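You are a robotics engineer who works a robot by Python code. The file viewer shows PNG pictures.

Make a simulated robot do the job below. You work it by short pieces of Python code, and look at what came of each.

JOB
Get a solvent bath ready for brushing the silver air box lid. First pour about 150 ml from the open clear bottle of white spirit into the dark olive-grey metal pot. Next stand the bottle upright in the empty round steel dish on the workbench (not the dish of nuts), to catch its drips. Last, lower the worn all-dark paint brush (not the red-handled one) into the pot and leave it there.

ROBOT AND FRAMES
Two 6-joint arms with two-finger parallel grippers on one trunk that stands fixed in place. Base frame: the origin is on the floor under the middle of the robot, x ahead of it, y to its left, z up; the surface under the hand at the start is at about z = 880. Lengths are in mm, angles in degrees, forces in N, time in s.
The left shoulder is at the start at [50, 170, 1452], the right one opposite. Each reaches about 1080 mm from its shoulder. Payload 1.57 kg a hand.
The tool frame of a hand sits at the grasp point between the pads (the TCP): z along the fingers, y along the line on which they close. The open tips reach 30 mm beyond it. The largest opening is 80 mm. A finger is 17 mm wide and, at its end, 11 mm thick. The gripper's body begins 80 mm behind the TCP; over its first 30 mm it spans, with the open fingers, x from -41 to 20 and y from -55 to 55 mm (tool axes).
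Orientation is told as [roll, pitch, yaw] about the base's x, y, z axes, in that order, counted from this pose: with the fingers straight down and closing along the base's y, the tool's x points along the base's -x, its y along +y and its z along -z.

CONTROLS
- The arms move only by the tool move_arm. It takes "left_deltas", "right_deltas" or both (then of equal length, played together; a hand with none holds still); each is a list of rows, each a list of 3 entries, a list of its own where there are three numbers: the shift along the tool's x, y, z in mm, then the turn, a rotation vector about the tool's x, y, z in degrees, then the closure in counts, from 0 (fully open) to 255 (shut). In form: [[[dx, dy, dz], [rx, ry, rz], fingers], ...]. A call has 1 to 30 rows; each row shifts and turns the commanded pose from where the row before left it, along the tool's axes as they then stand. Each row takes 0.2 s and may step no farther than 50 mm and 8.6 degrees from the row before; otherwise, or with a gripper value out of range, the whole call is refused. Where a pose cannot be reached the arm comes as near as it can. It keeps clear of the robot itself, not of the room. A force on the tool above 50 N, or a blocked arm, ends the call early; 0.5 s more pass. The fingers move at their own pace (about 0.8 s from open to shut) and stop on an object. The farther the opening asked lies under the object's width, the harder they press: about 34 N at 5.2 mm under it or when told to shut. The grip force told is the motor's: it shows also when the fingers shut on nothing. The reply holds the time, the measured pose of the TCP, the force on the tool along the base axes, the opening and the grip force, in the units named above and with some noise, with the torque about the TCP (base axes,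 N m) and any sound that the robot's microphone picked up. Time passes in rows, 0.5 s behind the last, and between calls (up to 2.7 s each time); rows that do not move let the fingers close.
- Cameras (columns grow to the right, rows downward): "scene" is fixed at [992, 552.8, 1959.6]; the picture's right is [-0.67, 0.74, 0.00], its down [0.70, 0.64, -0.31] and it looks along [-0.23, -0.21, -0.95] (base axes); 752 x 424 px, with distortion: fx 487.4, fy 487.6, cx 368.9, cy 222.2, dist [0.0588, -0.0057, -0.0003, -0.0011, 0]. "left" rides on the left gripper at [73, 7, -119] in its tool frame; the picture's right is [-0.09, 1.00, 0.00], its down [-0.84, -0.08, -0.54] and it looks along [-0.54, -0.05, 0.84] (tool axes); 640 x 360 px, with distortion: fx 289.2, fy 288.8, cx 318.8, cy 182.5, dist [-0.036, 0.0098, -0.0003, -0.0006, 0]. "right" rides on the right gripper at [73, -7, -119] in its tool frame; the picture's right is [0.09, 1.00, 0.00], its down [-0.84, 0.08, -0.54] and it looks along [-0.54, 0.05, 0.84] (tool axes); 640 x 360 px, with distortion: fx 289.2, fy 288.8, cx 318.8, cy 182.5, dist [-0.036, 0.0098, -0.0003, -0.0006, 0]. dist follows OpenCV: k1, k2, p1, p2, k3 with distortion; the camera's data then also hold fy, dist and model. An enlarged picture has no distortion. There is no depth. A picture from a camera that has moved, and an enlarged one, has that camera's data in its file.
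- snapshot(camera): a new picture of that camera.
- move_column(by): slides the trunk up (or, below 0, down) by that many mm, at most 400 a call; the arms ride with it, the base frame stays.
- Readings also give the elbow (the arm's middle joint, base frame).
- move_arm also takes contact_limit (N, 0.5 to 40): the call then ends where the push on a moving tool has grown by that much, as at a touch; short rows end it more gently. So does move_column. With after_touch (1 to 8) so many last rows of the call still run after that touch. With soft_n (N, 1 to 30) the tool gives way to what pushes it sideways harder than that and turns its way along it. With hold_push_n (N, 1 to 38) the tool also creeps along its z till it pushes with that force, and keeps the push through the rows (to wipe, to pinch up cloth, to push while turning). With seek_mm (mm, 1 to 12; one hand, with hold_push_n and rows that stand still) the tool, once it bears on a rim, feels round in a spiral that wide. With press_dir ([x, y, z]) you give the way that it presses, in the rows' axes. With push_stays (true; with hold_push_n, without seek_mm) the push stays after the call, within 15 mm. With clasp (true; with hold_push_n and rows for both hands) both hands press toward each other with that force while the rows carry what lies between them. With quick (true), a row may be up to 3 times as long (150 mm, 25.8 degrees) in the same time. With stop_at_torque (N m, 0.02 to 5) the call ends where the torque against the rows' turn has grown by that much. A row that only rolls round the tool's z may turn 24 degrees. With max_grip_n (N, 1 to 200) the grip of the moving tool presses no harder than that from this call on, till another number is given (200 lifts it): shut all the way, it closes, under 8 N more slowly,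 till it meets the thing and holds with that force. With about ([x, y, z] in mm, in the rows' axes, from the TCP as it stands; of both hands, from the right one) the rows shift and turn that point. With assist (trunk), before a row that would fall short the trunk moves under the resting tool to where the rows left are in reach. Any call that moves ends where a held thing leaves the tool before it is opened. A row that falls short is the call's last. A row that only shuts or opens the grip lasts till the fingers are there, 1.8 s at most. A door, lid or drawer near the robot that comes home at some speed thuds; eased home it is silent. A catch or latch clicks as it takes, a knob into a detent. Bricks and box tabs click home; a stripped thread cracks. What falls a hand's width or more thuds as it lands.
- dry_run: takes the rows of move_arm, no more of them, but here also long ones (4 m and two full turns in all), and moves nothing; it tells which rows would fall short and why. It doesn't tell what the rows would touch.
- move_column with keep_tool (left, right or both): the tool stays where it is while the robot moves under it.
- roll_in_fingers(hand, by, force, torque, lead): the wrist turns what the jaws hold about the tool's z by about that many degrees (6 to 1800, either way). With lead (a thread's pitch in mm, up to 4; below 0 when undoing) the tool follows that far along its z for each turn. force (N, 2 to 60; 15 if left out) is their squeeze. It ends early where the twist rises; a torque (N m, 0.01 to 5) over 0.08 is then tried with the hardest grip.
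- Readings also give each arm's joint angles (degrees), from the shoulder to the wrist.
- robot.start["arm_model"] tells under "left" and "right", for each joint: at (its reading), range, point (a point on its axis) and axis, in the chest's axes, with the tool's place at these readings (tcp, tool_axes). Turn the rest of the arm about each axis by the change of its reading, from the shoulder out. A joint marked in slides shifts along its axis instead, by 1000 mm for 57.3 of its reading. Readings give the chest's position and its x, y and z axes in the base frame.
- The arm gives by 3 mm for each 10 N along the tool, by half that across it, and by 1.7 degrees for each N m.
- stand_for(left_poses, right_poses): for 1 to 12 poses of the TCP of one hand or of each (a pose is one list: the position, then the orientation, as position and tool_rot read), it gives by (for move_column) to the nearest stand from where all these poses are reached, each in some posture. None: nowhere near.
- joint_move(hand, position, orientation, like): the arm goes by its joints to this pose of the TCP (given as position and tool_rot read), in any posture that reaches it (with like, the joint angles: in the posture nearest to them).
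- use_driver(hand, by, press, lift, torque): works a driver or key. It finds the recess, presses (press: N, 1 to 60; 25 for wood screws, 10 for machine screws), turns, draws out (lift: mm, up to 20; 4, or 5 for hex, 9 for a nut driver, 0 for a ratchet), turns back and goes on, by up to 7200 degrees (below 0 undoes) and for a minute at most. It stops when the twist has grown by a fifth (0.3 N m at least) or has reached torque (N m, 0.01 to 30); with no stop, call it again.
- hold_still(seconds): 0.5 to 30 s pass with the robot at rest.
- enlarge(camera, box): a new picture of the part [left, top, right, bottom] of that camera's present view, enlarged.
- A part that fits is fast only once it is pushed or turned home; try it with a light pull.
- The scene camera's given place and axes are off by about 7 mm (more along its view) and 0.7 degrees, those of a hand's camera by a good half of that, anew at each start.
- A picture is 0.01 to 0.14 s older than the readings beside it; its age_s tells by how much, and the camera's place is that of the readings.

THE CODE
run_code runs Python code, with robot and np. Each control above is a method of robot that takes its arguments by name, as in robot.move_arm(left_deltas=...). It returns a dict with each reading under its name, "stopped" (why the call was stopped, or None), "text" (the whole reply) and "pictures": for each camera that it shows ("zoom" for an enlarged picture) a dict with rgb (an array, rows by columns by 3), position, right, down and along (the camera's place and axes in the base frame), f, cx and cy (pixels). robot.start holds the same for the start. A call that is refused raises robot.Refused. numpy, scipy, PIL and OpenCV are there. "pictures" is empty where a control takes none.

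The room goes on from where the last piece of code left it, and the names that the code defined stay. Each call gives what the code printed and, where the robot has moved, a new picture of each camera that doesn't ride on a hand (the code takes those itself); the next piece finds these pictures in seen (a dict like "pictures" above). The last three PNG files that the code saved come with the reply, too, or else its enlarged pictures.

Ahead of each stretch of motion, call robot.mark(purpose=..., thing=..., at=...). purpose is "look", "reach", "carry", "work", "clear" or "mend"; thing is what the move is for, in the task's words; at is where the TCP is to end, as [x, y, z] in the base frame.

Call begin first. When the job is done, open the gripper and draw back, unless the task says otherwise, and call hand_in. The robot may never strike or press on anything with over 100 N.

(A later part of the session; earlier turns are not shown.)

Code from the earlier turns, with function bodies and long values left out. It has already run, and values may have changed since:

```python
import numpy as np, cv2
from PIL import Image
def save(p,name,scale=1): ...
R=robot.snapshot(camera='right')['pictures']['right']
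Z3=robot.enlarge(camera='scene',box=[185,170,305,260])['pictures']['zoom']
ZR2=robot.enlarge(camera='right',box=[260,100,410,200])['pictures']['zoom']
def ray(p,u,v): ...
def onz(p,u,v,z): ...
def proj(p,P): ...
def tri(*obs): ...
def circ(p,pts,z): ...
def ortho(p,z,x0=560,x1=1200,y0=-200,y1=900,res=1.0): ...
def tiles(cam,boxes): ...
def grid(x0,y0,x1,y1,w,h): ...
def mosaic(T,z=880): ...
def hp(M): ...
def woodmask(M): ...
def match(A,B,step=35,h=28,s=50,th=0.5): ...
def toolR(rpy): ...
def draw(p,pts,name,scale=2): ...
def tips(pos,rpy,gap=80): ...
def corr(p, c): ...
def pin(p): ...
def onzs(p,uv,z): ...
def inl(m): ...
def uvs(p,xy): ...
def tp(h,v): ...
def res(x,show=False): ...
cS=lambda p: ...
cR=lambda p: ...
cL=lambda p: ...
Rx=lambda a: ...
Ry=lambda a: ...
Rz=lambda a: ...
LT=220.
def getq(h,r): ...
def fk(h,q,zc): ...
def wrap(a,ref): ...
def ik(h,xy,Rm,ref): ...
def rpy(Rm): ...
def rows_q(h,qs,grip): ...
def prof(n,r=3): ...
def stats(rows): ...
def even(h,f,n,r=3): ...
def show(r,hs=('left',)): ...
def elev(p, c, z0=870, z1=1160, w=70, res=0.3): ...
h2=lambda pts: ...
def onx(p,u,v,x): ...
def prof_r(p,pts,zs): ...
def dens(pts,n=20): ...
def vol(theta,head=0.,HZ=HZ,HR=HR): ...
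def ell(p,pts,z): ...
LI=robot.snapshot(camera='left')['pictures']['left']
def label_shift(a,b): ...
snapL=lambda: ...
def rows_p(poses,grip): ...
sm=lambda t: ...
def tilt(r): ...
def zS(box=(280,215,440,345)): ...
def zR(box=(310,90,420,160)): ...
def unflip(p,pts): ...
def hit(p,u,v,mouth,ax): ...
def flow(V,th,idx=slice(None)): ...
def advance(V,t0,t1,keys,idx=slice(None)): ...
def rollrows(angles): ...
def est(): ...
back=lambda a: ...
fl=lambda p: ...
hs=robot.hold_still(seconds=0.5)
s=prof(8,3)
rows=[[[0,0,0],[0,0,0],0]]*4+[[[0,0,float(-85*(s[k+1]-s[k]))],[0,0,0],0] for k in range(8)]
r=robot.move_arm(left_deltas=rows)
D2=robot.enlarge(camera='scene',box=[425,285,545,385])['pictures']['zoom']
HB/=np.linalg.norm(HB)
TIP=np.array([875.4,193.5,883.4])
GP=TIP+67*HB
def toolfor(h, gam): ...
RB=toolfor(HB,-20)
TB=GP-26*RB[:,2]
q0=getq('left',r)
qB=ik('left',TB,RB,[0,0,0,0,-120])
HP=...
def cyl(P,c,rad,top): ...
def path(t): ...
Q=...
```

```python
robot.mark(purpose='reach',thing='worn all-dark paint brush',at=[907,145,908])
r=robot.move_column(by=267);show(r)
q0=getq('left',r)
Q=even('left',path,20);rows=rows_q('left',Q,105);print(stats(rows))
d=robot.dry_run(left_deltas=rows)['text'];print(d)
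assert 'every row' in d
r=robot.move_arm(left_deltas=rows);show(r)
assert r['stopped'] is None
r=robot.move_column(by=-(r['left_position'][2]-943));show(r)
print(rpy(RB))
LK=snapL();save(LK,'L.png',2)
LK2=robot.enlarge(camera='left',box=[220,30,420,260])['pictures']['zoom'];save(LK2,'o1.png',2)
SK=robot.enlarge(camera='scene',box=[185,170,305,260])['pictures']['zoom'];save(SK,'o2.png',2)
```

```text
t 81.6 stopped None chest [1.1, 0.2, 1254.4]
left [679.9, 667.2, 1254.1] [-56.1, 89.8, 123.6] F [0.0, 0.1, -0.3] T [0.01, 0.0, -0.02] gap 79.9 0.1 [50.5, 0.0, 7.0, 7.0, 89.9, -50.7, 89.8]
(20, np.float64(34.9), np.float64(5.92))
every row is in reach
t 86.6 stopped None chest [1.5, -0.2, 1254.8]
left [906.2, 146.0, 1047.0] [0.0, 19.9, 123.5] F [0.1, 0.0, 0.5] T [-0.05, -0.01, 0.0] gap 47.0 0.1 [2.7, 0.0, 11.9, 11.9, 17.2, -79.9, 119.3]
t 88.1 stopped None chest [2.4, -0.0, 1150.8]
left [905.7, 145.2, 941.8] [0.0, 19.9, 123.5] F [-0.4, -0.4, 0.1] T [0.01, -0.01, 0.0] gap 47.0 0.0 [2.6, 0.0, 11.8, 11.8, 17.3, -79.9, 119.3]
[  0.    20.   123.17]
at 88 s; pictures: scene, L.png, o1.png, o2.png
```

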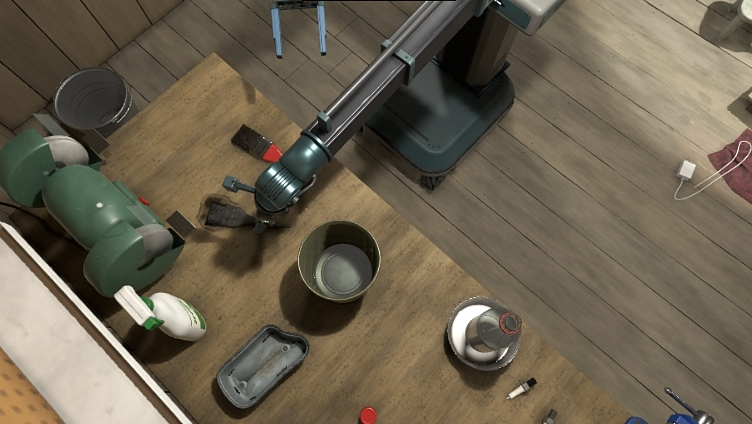

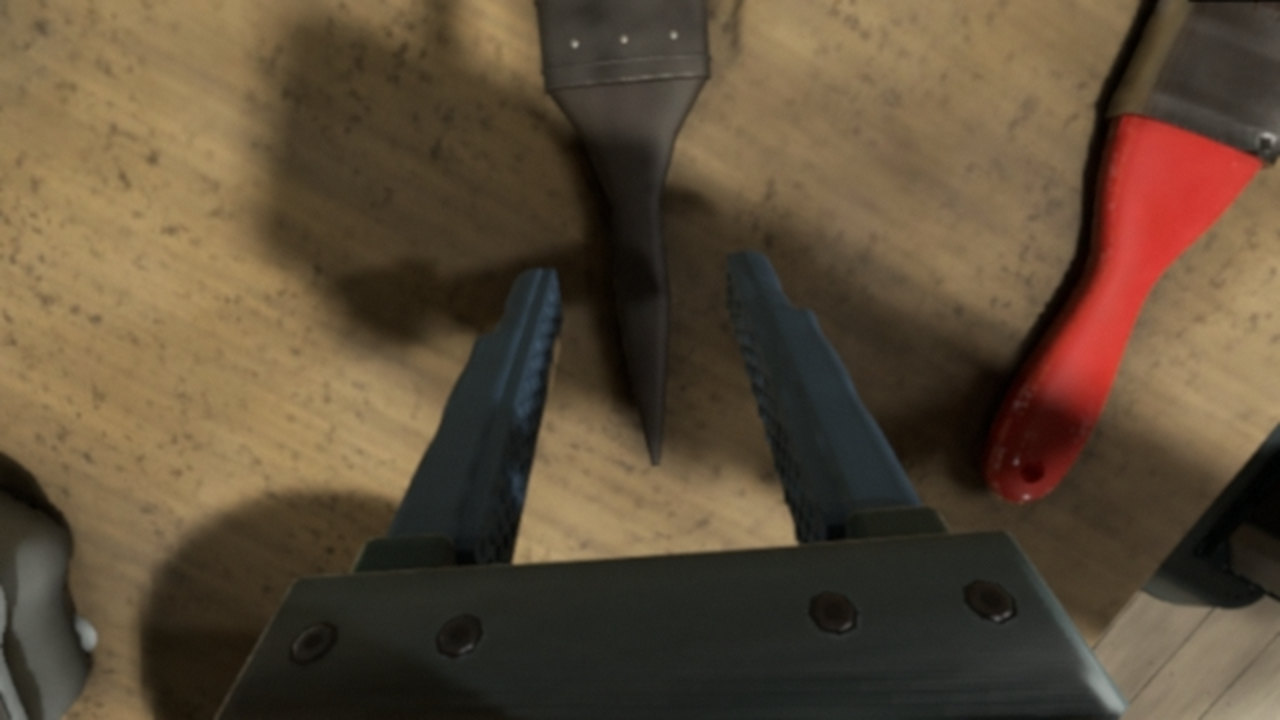

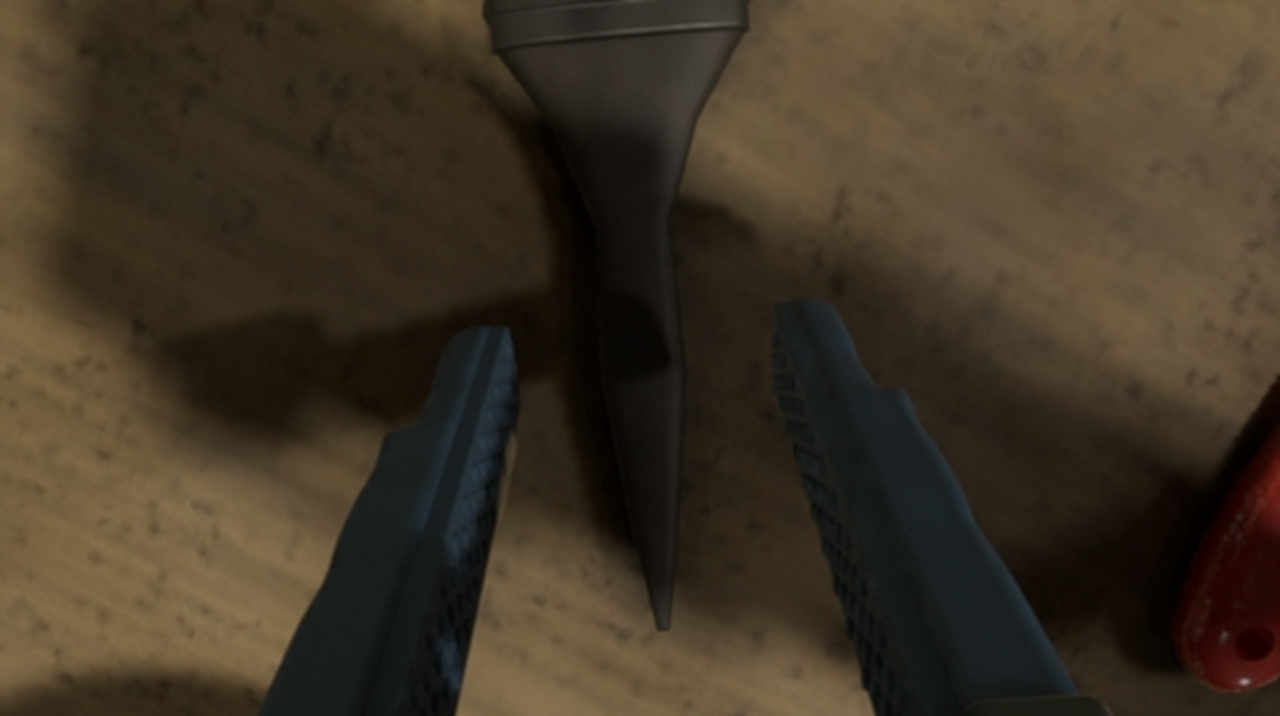

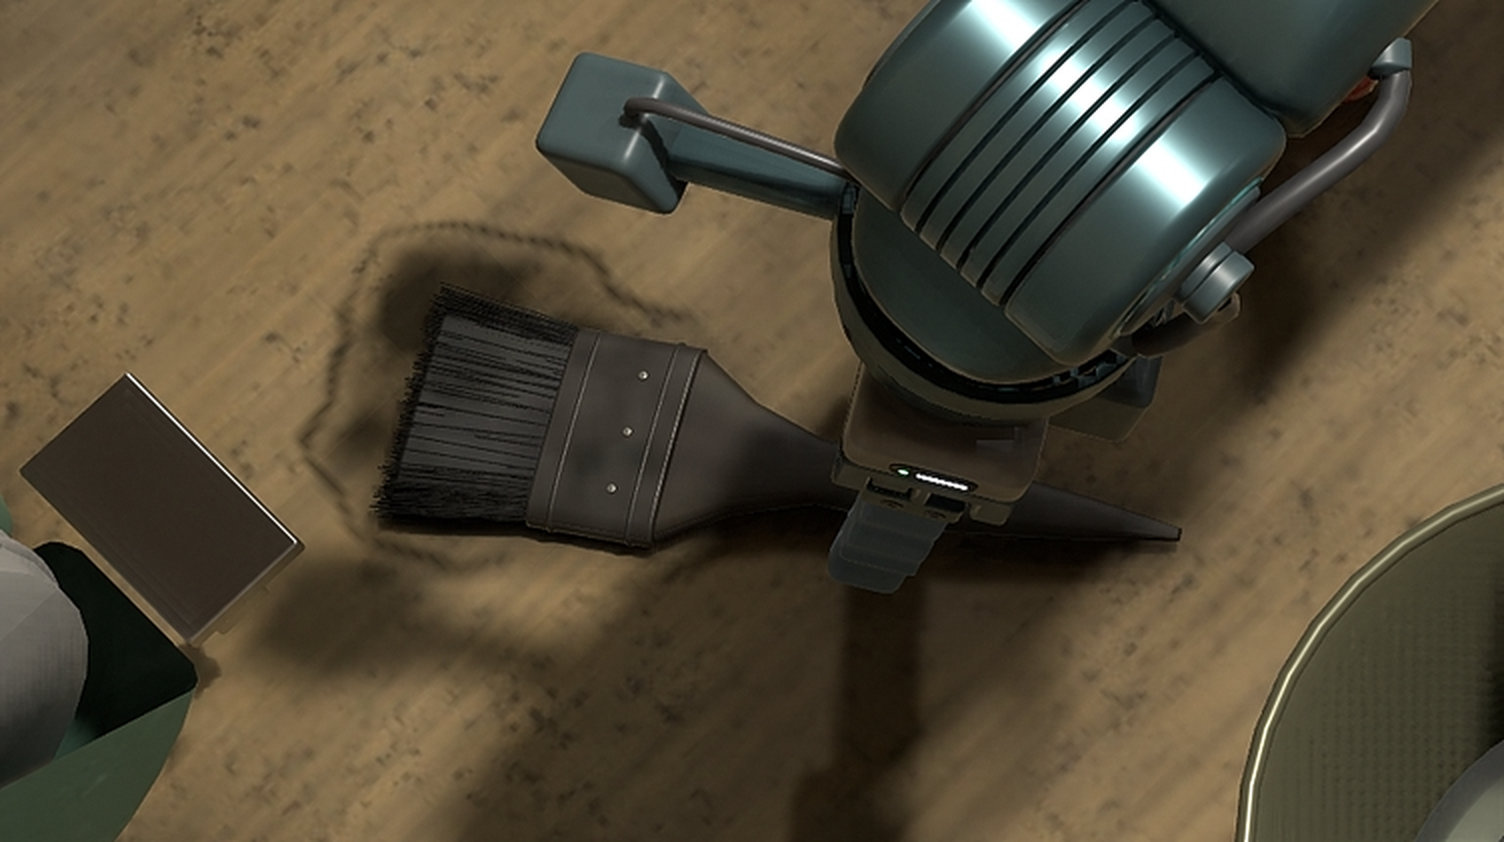

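```python
pk=cL(LK)
print(tri((pk,*h2([(656,464)])[0]),(cS(Z3),590,267),(cR(ZR2),520,93)),onz(pk,*h2([(656,464)])[0],883.4))
print([onz(pk,u,v,889.7) for u,v in h2([(574.5,44),(624,39.5),(673.5,35)])])
print([onz(cL(LK2),u,v,883.4) for u,v in h2([(602,370),(686,365),(596,232),(671,222)])])
r=robot.move_column(by=-34,contact_limit=5);show(r)
LM=snapL();save(LM,'L.png',2)
save(robot.enlarge(camera='left',box=[260,100,390,190])['pictures']['zoom'],'o1.png',2)
```

```text
(array([875.5, 192.6, 881.4]), [1.6, 0.6, 1.4]) [875.9  190.26 883.4 ]
[array([963.92,  81.55, 889.7 ]), array([951.34,  73.43, 889.7 ]), array([938.85,  65.32, 889.7 ])]
[array([917.1, 143.7, 883.4]), array([901.43, 133.9 , 883.4 ]), array([931.98, 118.44, 883.4 ]), array([918.96, 109.06, 883.4 ])]
t 90.9 stopped the force on the tool changed by as much as was asked; the commanded pose is now the measured one chest [2.0, 0.2, 1119.1]
left [906.1, 144.3, 911.4] [0.0, 19.9, 123.5] F [1.2, -0.1, 1.9] T [-0.04, -0.02, 0.01] gap 46.6 0.0 [2.6, 0.0, 11.9, 11.9, 17.2, -79.8, 119.4]
at 91 s; pictures: scene, L.png, o1.png
```

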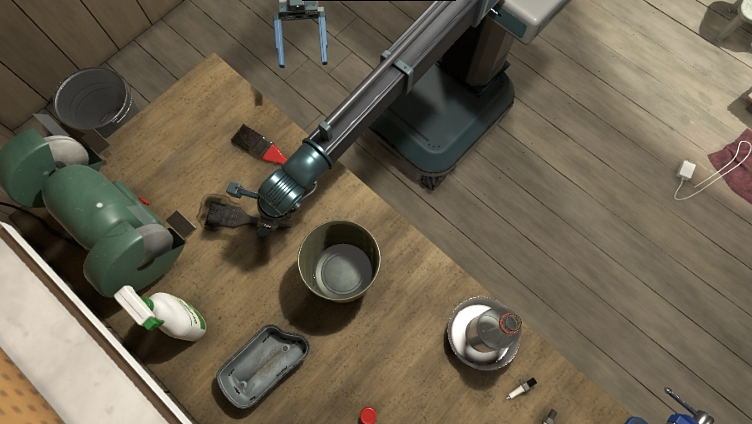

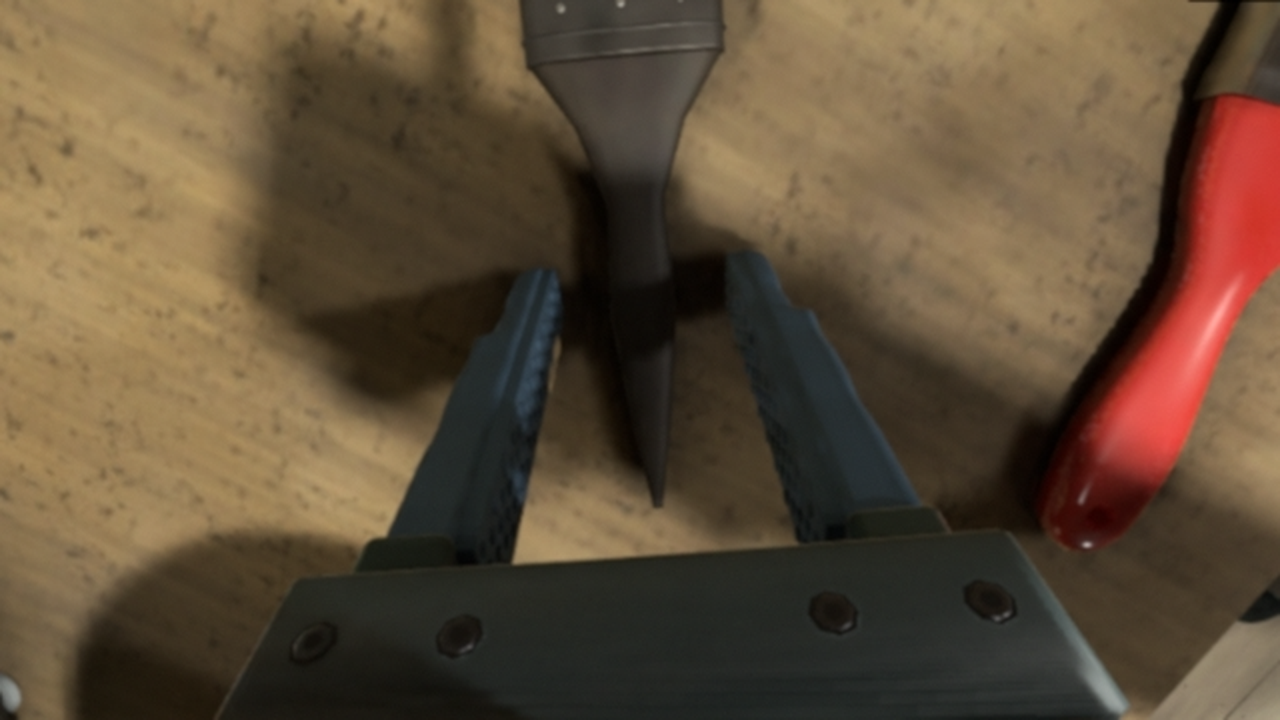

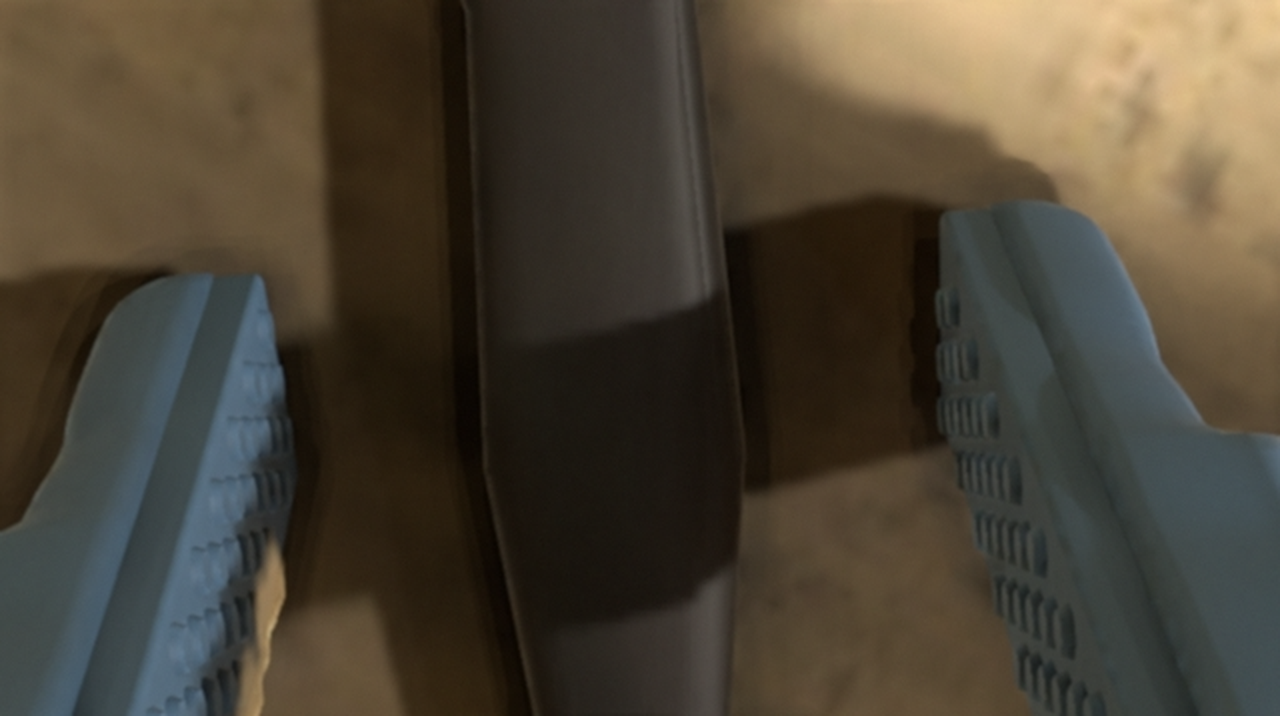

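```python
r=robot.move_arm(left_deltas=[[[0,0,0],[0,0,0],255]],max_grip_n=30);show(r)
LN=snapL()
assert 12<r['left_finger_gap']<22
robot.mark(purpose='carry',thing='worn all-dark paint brush into the pot',at=[872,382,1012])
r=robot.move_column(by=40);show(r)
LO=snapL()
Image.fromarray(np.hstack([LN['rgb'][:290,200:440],LO['rgb'][:290,200:440]])).resize((1200,725),Image.LANCZOS).save('L.png')
SK2=robot.enlarge(camera='scene',box=[175,160,305,250])['pictures']['zoom'];save(SK2,'o2.png',2)
```

```text
t 92.7 stopped None chest [1.9, 0.2, 1119.1]
left [905.8, 144.8, 911.4] [0.1, 19.9, 123.6] F [-0.4, 0.1, -0.2] T [-0.02, -0.03, 0.01] gap 17.7 27.6 [2.6, 0.0, 11.9, 11.9, 17.3, -79.9, 119.4]
t 93.8 stopped None chest [0.8, 0.2, 1160.5]
left [907.3, 145.4, 950.9] [0.1, 19.8, 123.6] F [0.5, 0.5, -0.5] T [0.01, 0.0, 0.0] gap 17.7 28.1 [2.6, 0.0, 11.9, 11.9, 17.2, -80.0, 119.4]
at 94 s; pictures: scene, L.png, o2.png
```

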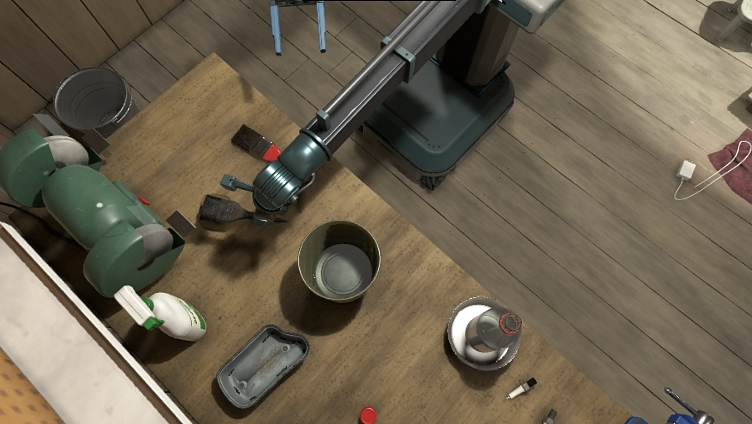

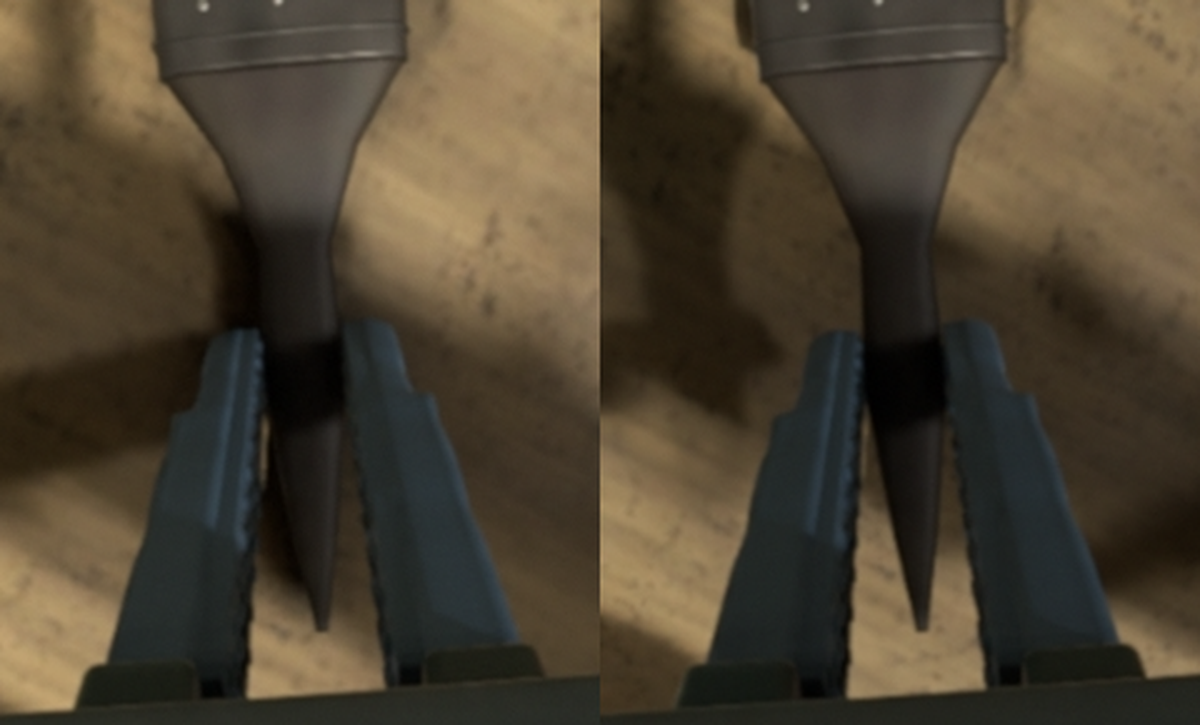

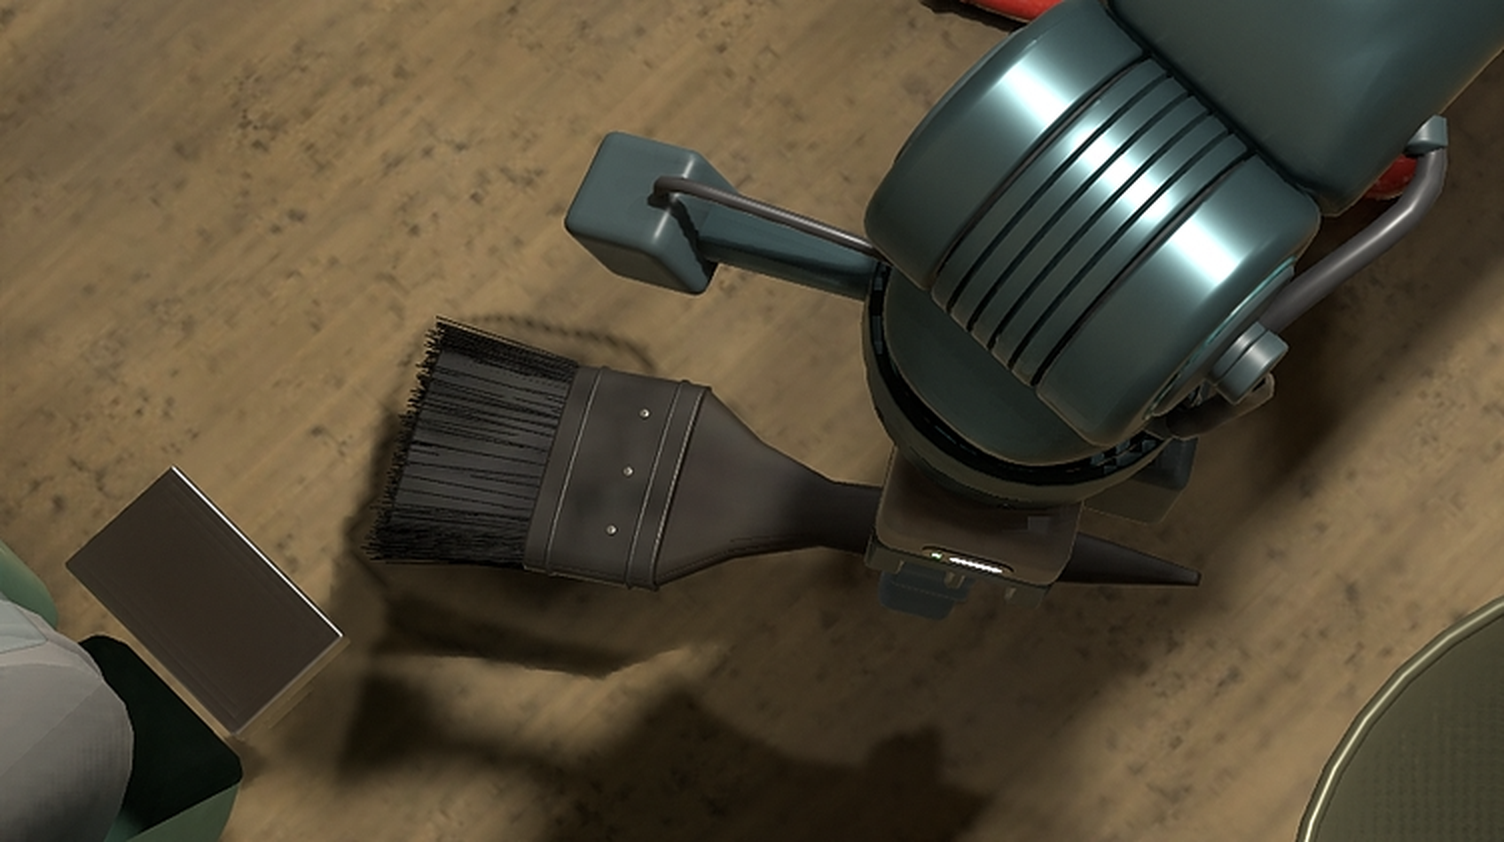

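```python
print('rest near corners',tri((cS(Z3),151,272),(cR(R),631/2,449/2)),tri((cS(Z3),65,186),(cR(R),559/2,446/2)))
Tn=np.array(r['left_position']);Rn=toolR(r['left_tool_rot']);zb=883.4+(950.9-911.4)
bp=np.array([onz(cS(SK2),u,v,zb) for u,v in h2([(440,318),(365,558),(1200,578)])]);print(bp)
BT=(bp-Tn-[0,0,3])@Rn*1.0
BT=(bp+[0,0,3]-Tn)@Rn   # +3: bench touch showed the TCP readings run 3 mm above the cameras
print('brush in tool',BT)
PC=np.array([871.5,355.5])
def final(hyaw,beta,b):
    h=np.array([np.cos(np.radians(hyaw)),np.sin(np.radians(hyaw)),0]);Rm=toolfor(h,beta-20)
    e=np.r_[PC,885]+b*h;T=e-Rm@BT[:2].mean(0);return T,Rm,h
for beta,b in ((52,38),(54,36),(56,34)):
    T,Rm,h=final(-75,beta,b);P=T+BT@Rm.T;e=P[:2].mean(0);t=(1022-e[2])/(P[2,2]-e[2]);X=e+t*(P[2]-e)
    H_=T+HP@Rm.T;up=H_[H_[:,2]>1000]
    print(beta,b,T,'corner r',np.linalg.norm(P[:2,:2]-PC,axis=1),'at rim r',np.linalg.norm(X[:2]-PC),'tip',P[2],'q',ik('left',T,Rm,[0,0,0,0,-120]),'chest',T[2]-LT*Rm[2,2],'hand low',np.sort(H_[8:,2])[:2])
```

```text
rest near corners (array([1022.9,   79.7,  975.9]), [0.5, 0.5]) (array([1022.6,   20.8,  978.7]), [0.6, 0.6])
[[ 955.1     9.2   922.9 ]
 [1008.27   42.55  922.9 ]
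 [ 874.96  193.2   922.9 ]]
brush in tool [[123.16  35.44  70.97]
 [124.7  -27.31  71.42]
 [-62.77   0.48   3.97]]
52 38 [ 867.82  384.92 1011.05] corner r [48.87 49.69] at rim r 69.87273902705464 tip [ 853.04  438.25 1040.94] q [  6.88 854.14  31.74 -94.29 -96.9 ] chest 1197.621231093954 hand low [1053.99 1053.99]
54 36 [ 868.45  382.56 1013.33] corner r [47.37 48.14] at rim r 64.33569429369835 tip [ 853.95  434.85 1045.13] q [  6.29 855.44  33.69 -94.86 -97.24] chest 1195.7133452229248 hand low [1051.4 1051.4]
56 34 [ 869.1   380.13 1015.44] corner r [45.9  46.63] at rim r 59.17482524337862 tip [ 854.9   431.32 1049.12] q [  5.71 856.82  35.64 -95.45 -97.54] chest 1193.426903002463 hand low [1048.6 1048.6]
at 94 s; pictures: none, as the robot has not moved
```

```python
TF,RF_,hF=final(-75,52,38)
r=robot.move_column(by=192);show(r)
q0=getq('left',r);off=np.array(r['left_position'])-fk('left',q0,r['chest position'][2])[0];print('off',off)
qF=ik('left',TF-off*0.5,RF_,[0,0,0,0,-120])
Q=even('left',lambda t:q0+(qF-q0)*t,15);zc=r['chest position'][2]
B=np.array([fk('left',q,zc)[0]+BT@fk('left',q,zc)[1].T for q in Q]);print('min z',B[:,:,2].min(),'max x',B[:,:,0].max())
rows=rows_q('left',Q,255);d=robot.dry_run(left_deltas=rows)['text'];print(stats(rows),d)
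assert 'every row' in d and B[:,:,2].min()>1032
r=robot.move_arm(left_deltas=rows);show(r);print(TF,rpy(RF_))
LP=snapL();save(LP,'L.png',2)
SQ=zS((270,190,420,320));save(SQ,'o1.png',2)
RQ=robot.enlarge(camera='right',box=[250,0,420,120])['pictures']['zoom'];Image.fromarray(fl(RQ)).save('o2.png')
```

```text
t 96.5 stopped None chest [1.4, -0.6, 1349.9]
left [906.7, 144.6, 1142.3] [0.1, 19.8, 123.6] F [0.1, 0.2, -1.7] T [0.05, 0.04, 0.0] gap 17.7 27.5 [2.6, 0.0, 11.9, 11.9, 17.2, -80.0, 119.4]
off [ 1.11 -0.12 -0.63]
min z 1032.717076813946 max x 1006.4861988862465
(15, np.float64(20.4), np.float64(4.46)) every row is in reach
t 99.9 stopped None chest [2.0, -0.1, 1351.4]
left [868.1, 385.4, 1162.5] [-0.2, -31.9, 105.2] F [0.4, 0.7, -1.6] T [-0.03, 0.0, 0.02] gap 17.7 28.3 [6.9, 0.0, 12.9, 12.9, -31.7, -94.2, 97.1]
[ 867.82  384.92 1011.05] [  0. -32. 105.]
at 100 s; pictures: scene, L.png, o1.png, o2.png
```

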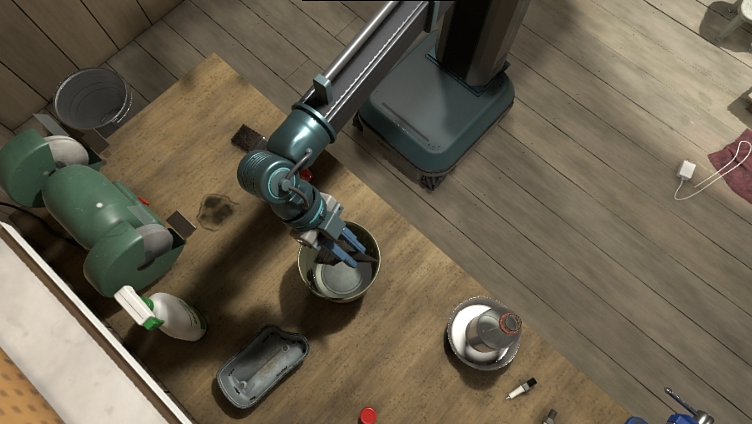

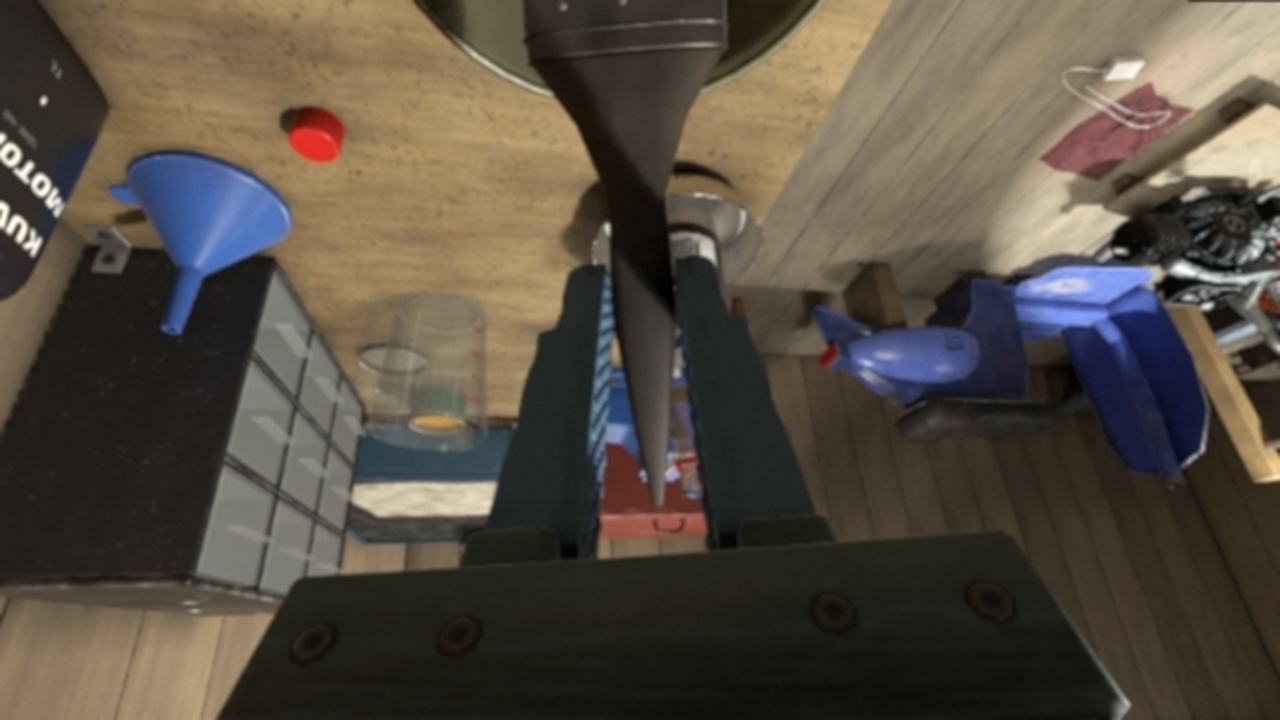

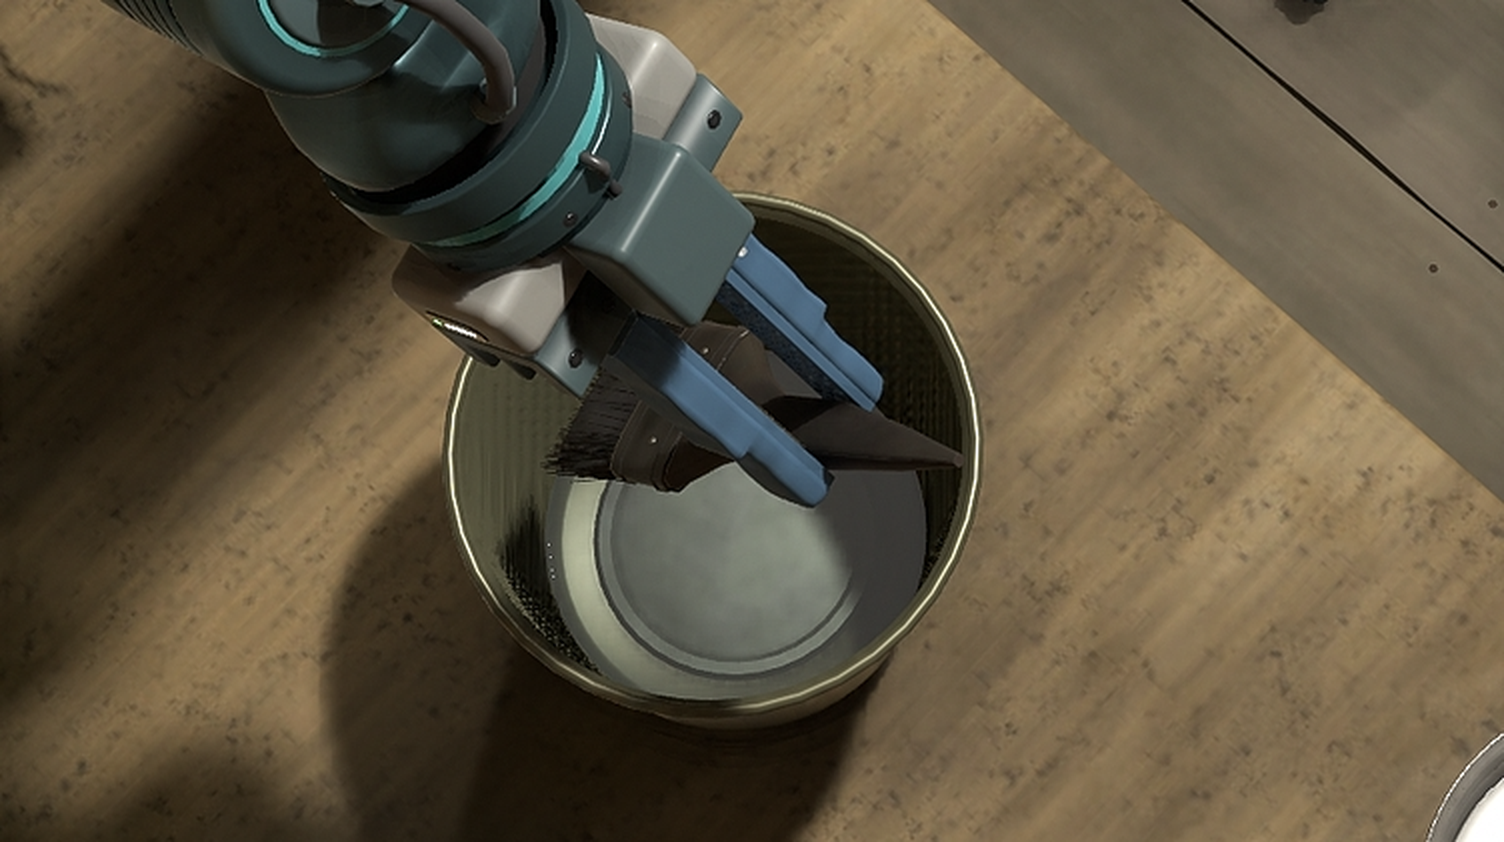

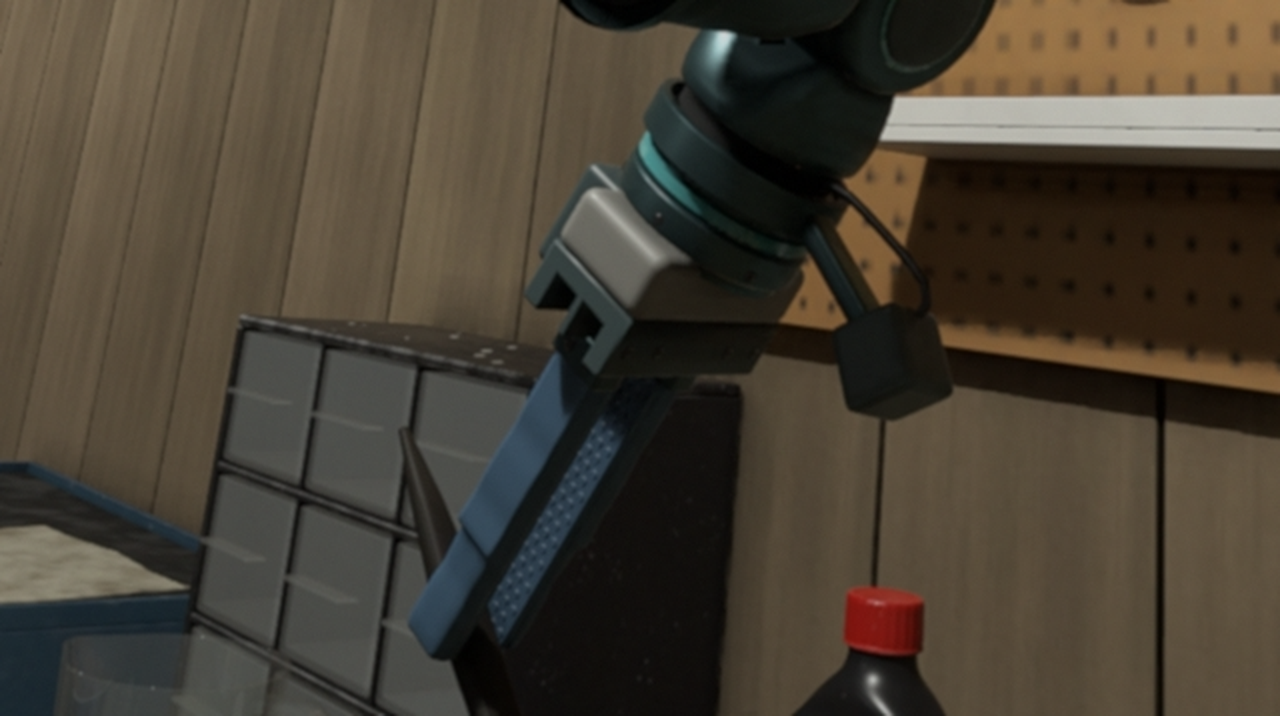

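```python
T=np.array(r['left_position']);Rm=toolR(r['left_tool_rot']);P=T+BT@Rm.T;print('pred',P)
tip=tri((cS(SQ),*h2([(962,460)])[0]),(cR(RQ),*unflip(RQ,[(404,429)])[0]));print('tip',tip)
c=onz(cS(SQ),*h2([(543,468)])[0],P[1,2]-3);print('corner',c,np.linalg.norm(c[:2]-PC))
assert np.linalg.norm(tip[0][:2]-P[2,:2])<7 and np.linalg.norm(c[:2]-PC)<58
r=robot.move_column(by=-132);show(r)
r=robot.move_column(by=-21,contact_limit=3);show(r)
SQ2=zS((270,190,420,320));save(SQ2,'o1.png',2)
RQ2=robot.enlarge(camera='right',box=[250,0,420,120])['pictures']['zoom'];Image.fromarray(fl(RQ2)).save('o2.png')
save(snapL(),'L.png',2)
```

```text
pred [[ 851.71  311.53 1037.06]
 [ 912.58  326.83 1036.05]
 [ 853.13  438.73 1192.29]]
tip (array([ 853.2,  440. , 1191.5]), [0.3, 0.3])
corner [ 913.08  325.49 1033.05] 51.27607413121279
t 102.0 stopped None chest [1.0, 0.6, 1219.6]
left [867.3, 385.7, 1031.7] [0.1, -32.0, 105.2] F [0.6, 0.5, -1.0] T [-0.02, -0.01, -0.03] gap 17.7 28.1 [6.9, 0.0, 13.0, 13.0, -31.8, -94.3, 97.0]
t 103.9 stopped None chest [2.4, 0.3, 1199.0]
left [866.9, 384.5, 1011.2] [0.1, -32.0, 105.2] F [0.3, -0.1, -0.3] T [0.03, -0.01, -0.03] gap 17.7 28.0 [6.9, 0.0, 13.0, 13.0, -31.7, -94.3, 97.1]
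at 104 s; pictures: scene, o1.png, o2.png, L.png
```

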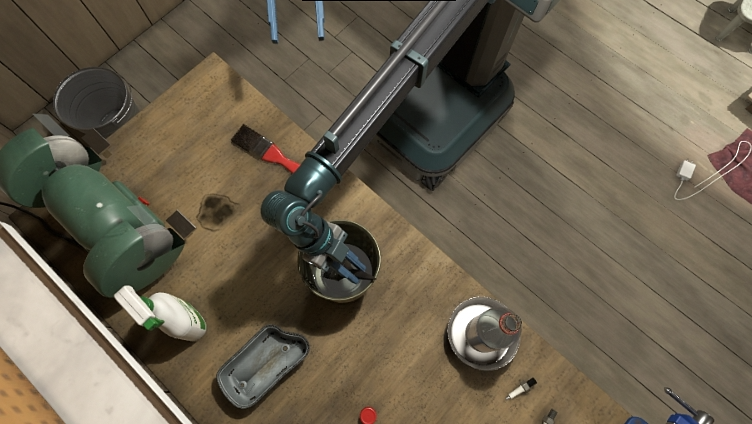

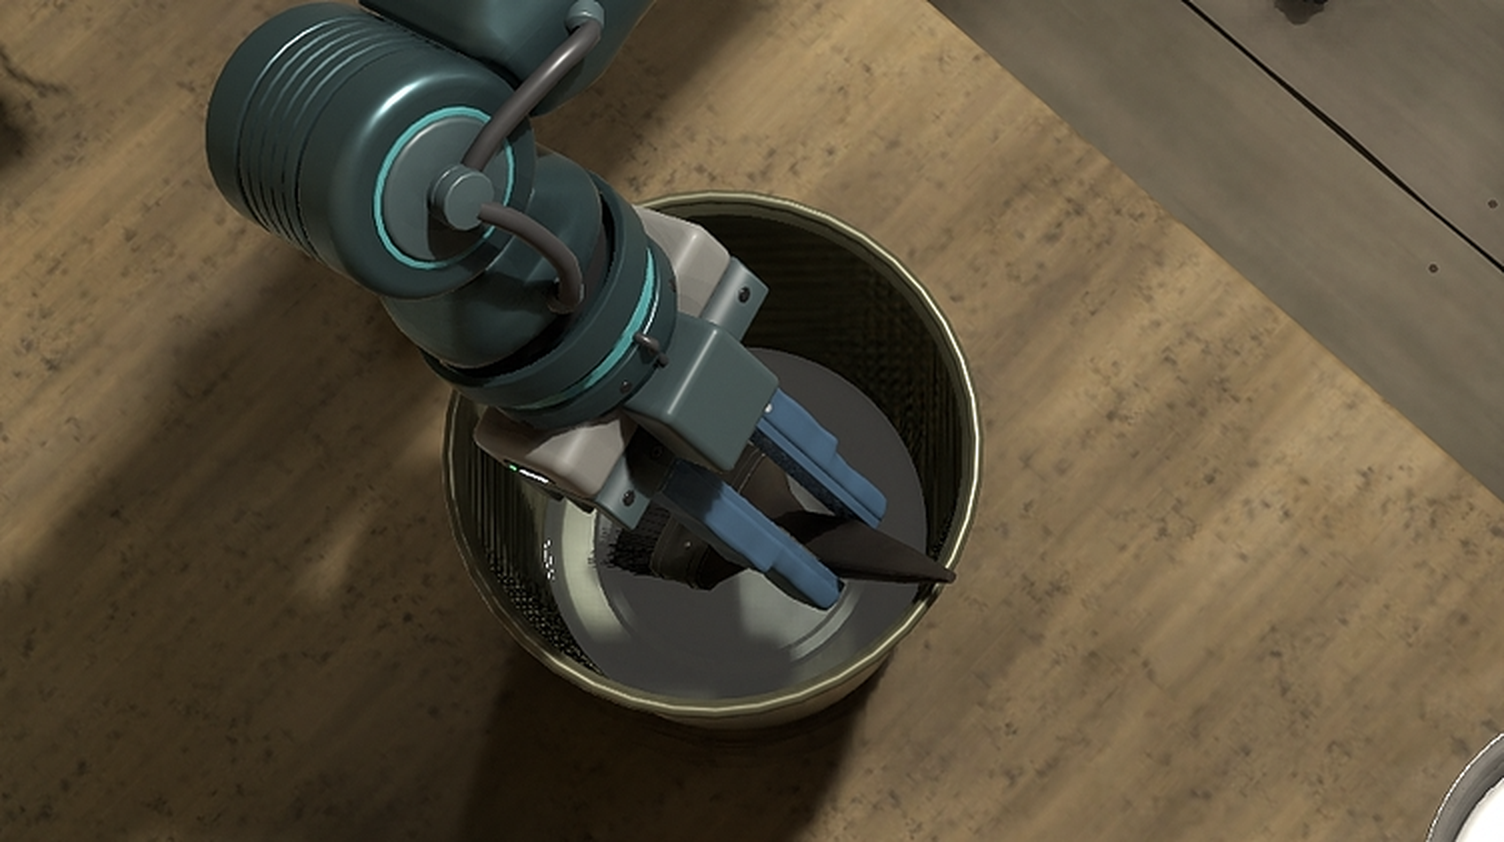

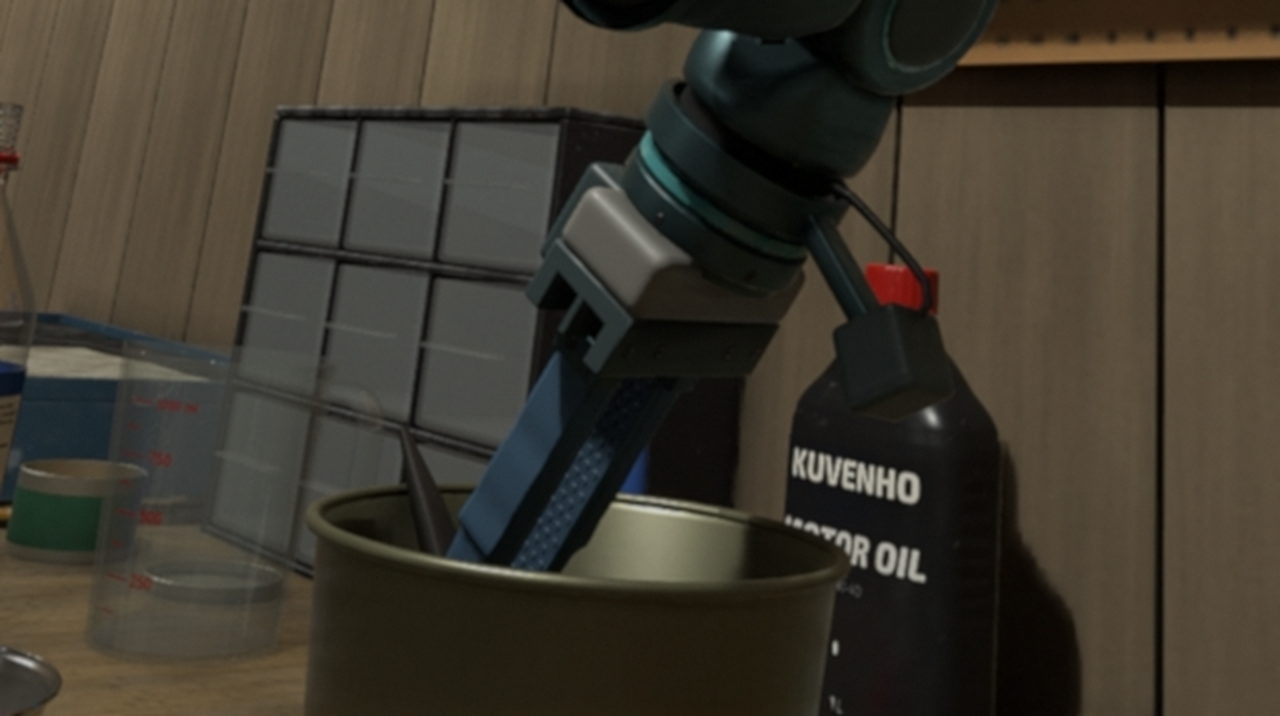

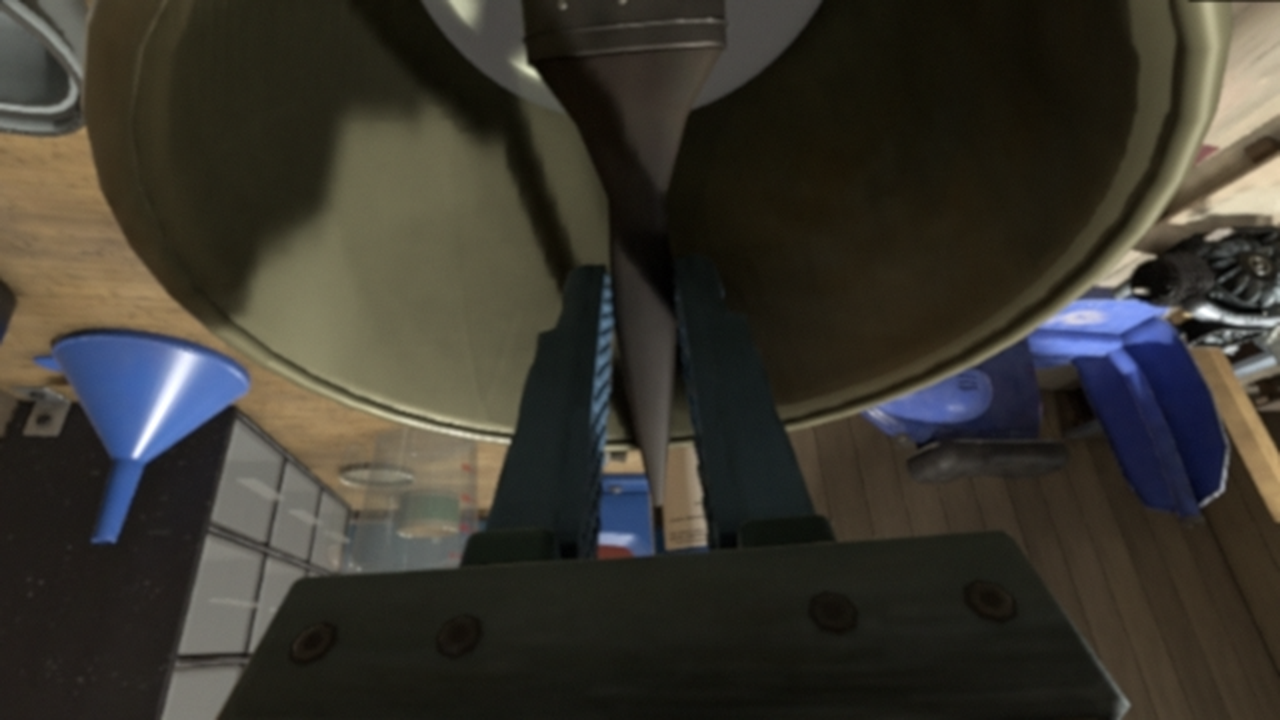

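```python
r=robot.move_column(by=-4,contact_limit=2.5);show(r)
robot.mark(purpose='clear',thing='worn all-dark paint brush',at=[867,385,1160])
r=robot.move_arm(left_deltas=[[[0,0,0],[0,0,0],g] for g in (185,165,140,115,115)]);show(r);print([l for l in r['text'].split('\n') if 'sound' in l.lower() or 'heard' in l.lower()])
SQ3=zS((270,190,420,320));save(SQ3,'o1.png',2)
save(snapL(),'L.png',2)
```

```text
t 104.9 stopped the force on the tool changed by as much as was asked; the commanded pose is now the measured one chest [2.4, 0.3, 1198.5]
left [866.6, 384.8, 1010.0] [0.1, -32.0, 105.2] F [0.7, -0.1, 0.4] T [-0.03, 0.0, 0.0] gap 17.7 28.5 [6.9, 0.0, 13.0, 13.0, -31.8, -94.3, 97.0]
t 106.9 stopped None chest [2.4, 0.2, 1198.5]
left [866.4, 384.7, 1009.8] [0.1, -31.8, 105.0] F [0.5, -0.7, 0.6] T [0.0, -0.02, -0.01] gap 43.8 0.1 [7.0, 0.0, 13.0, 13.0, -31.6, -94.3, 96.9]
[]
at 107 s; pictures: scene, o1.png, L.png
```

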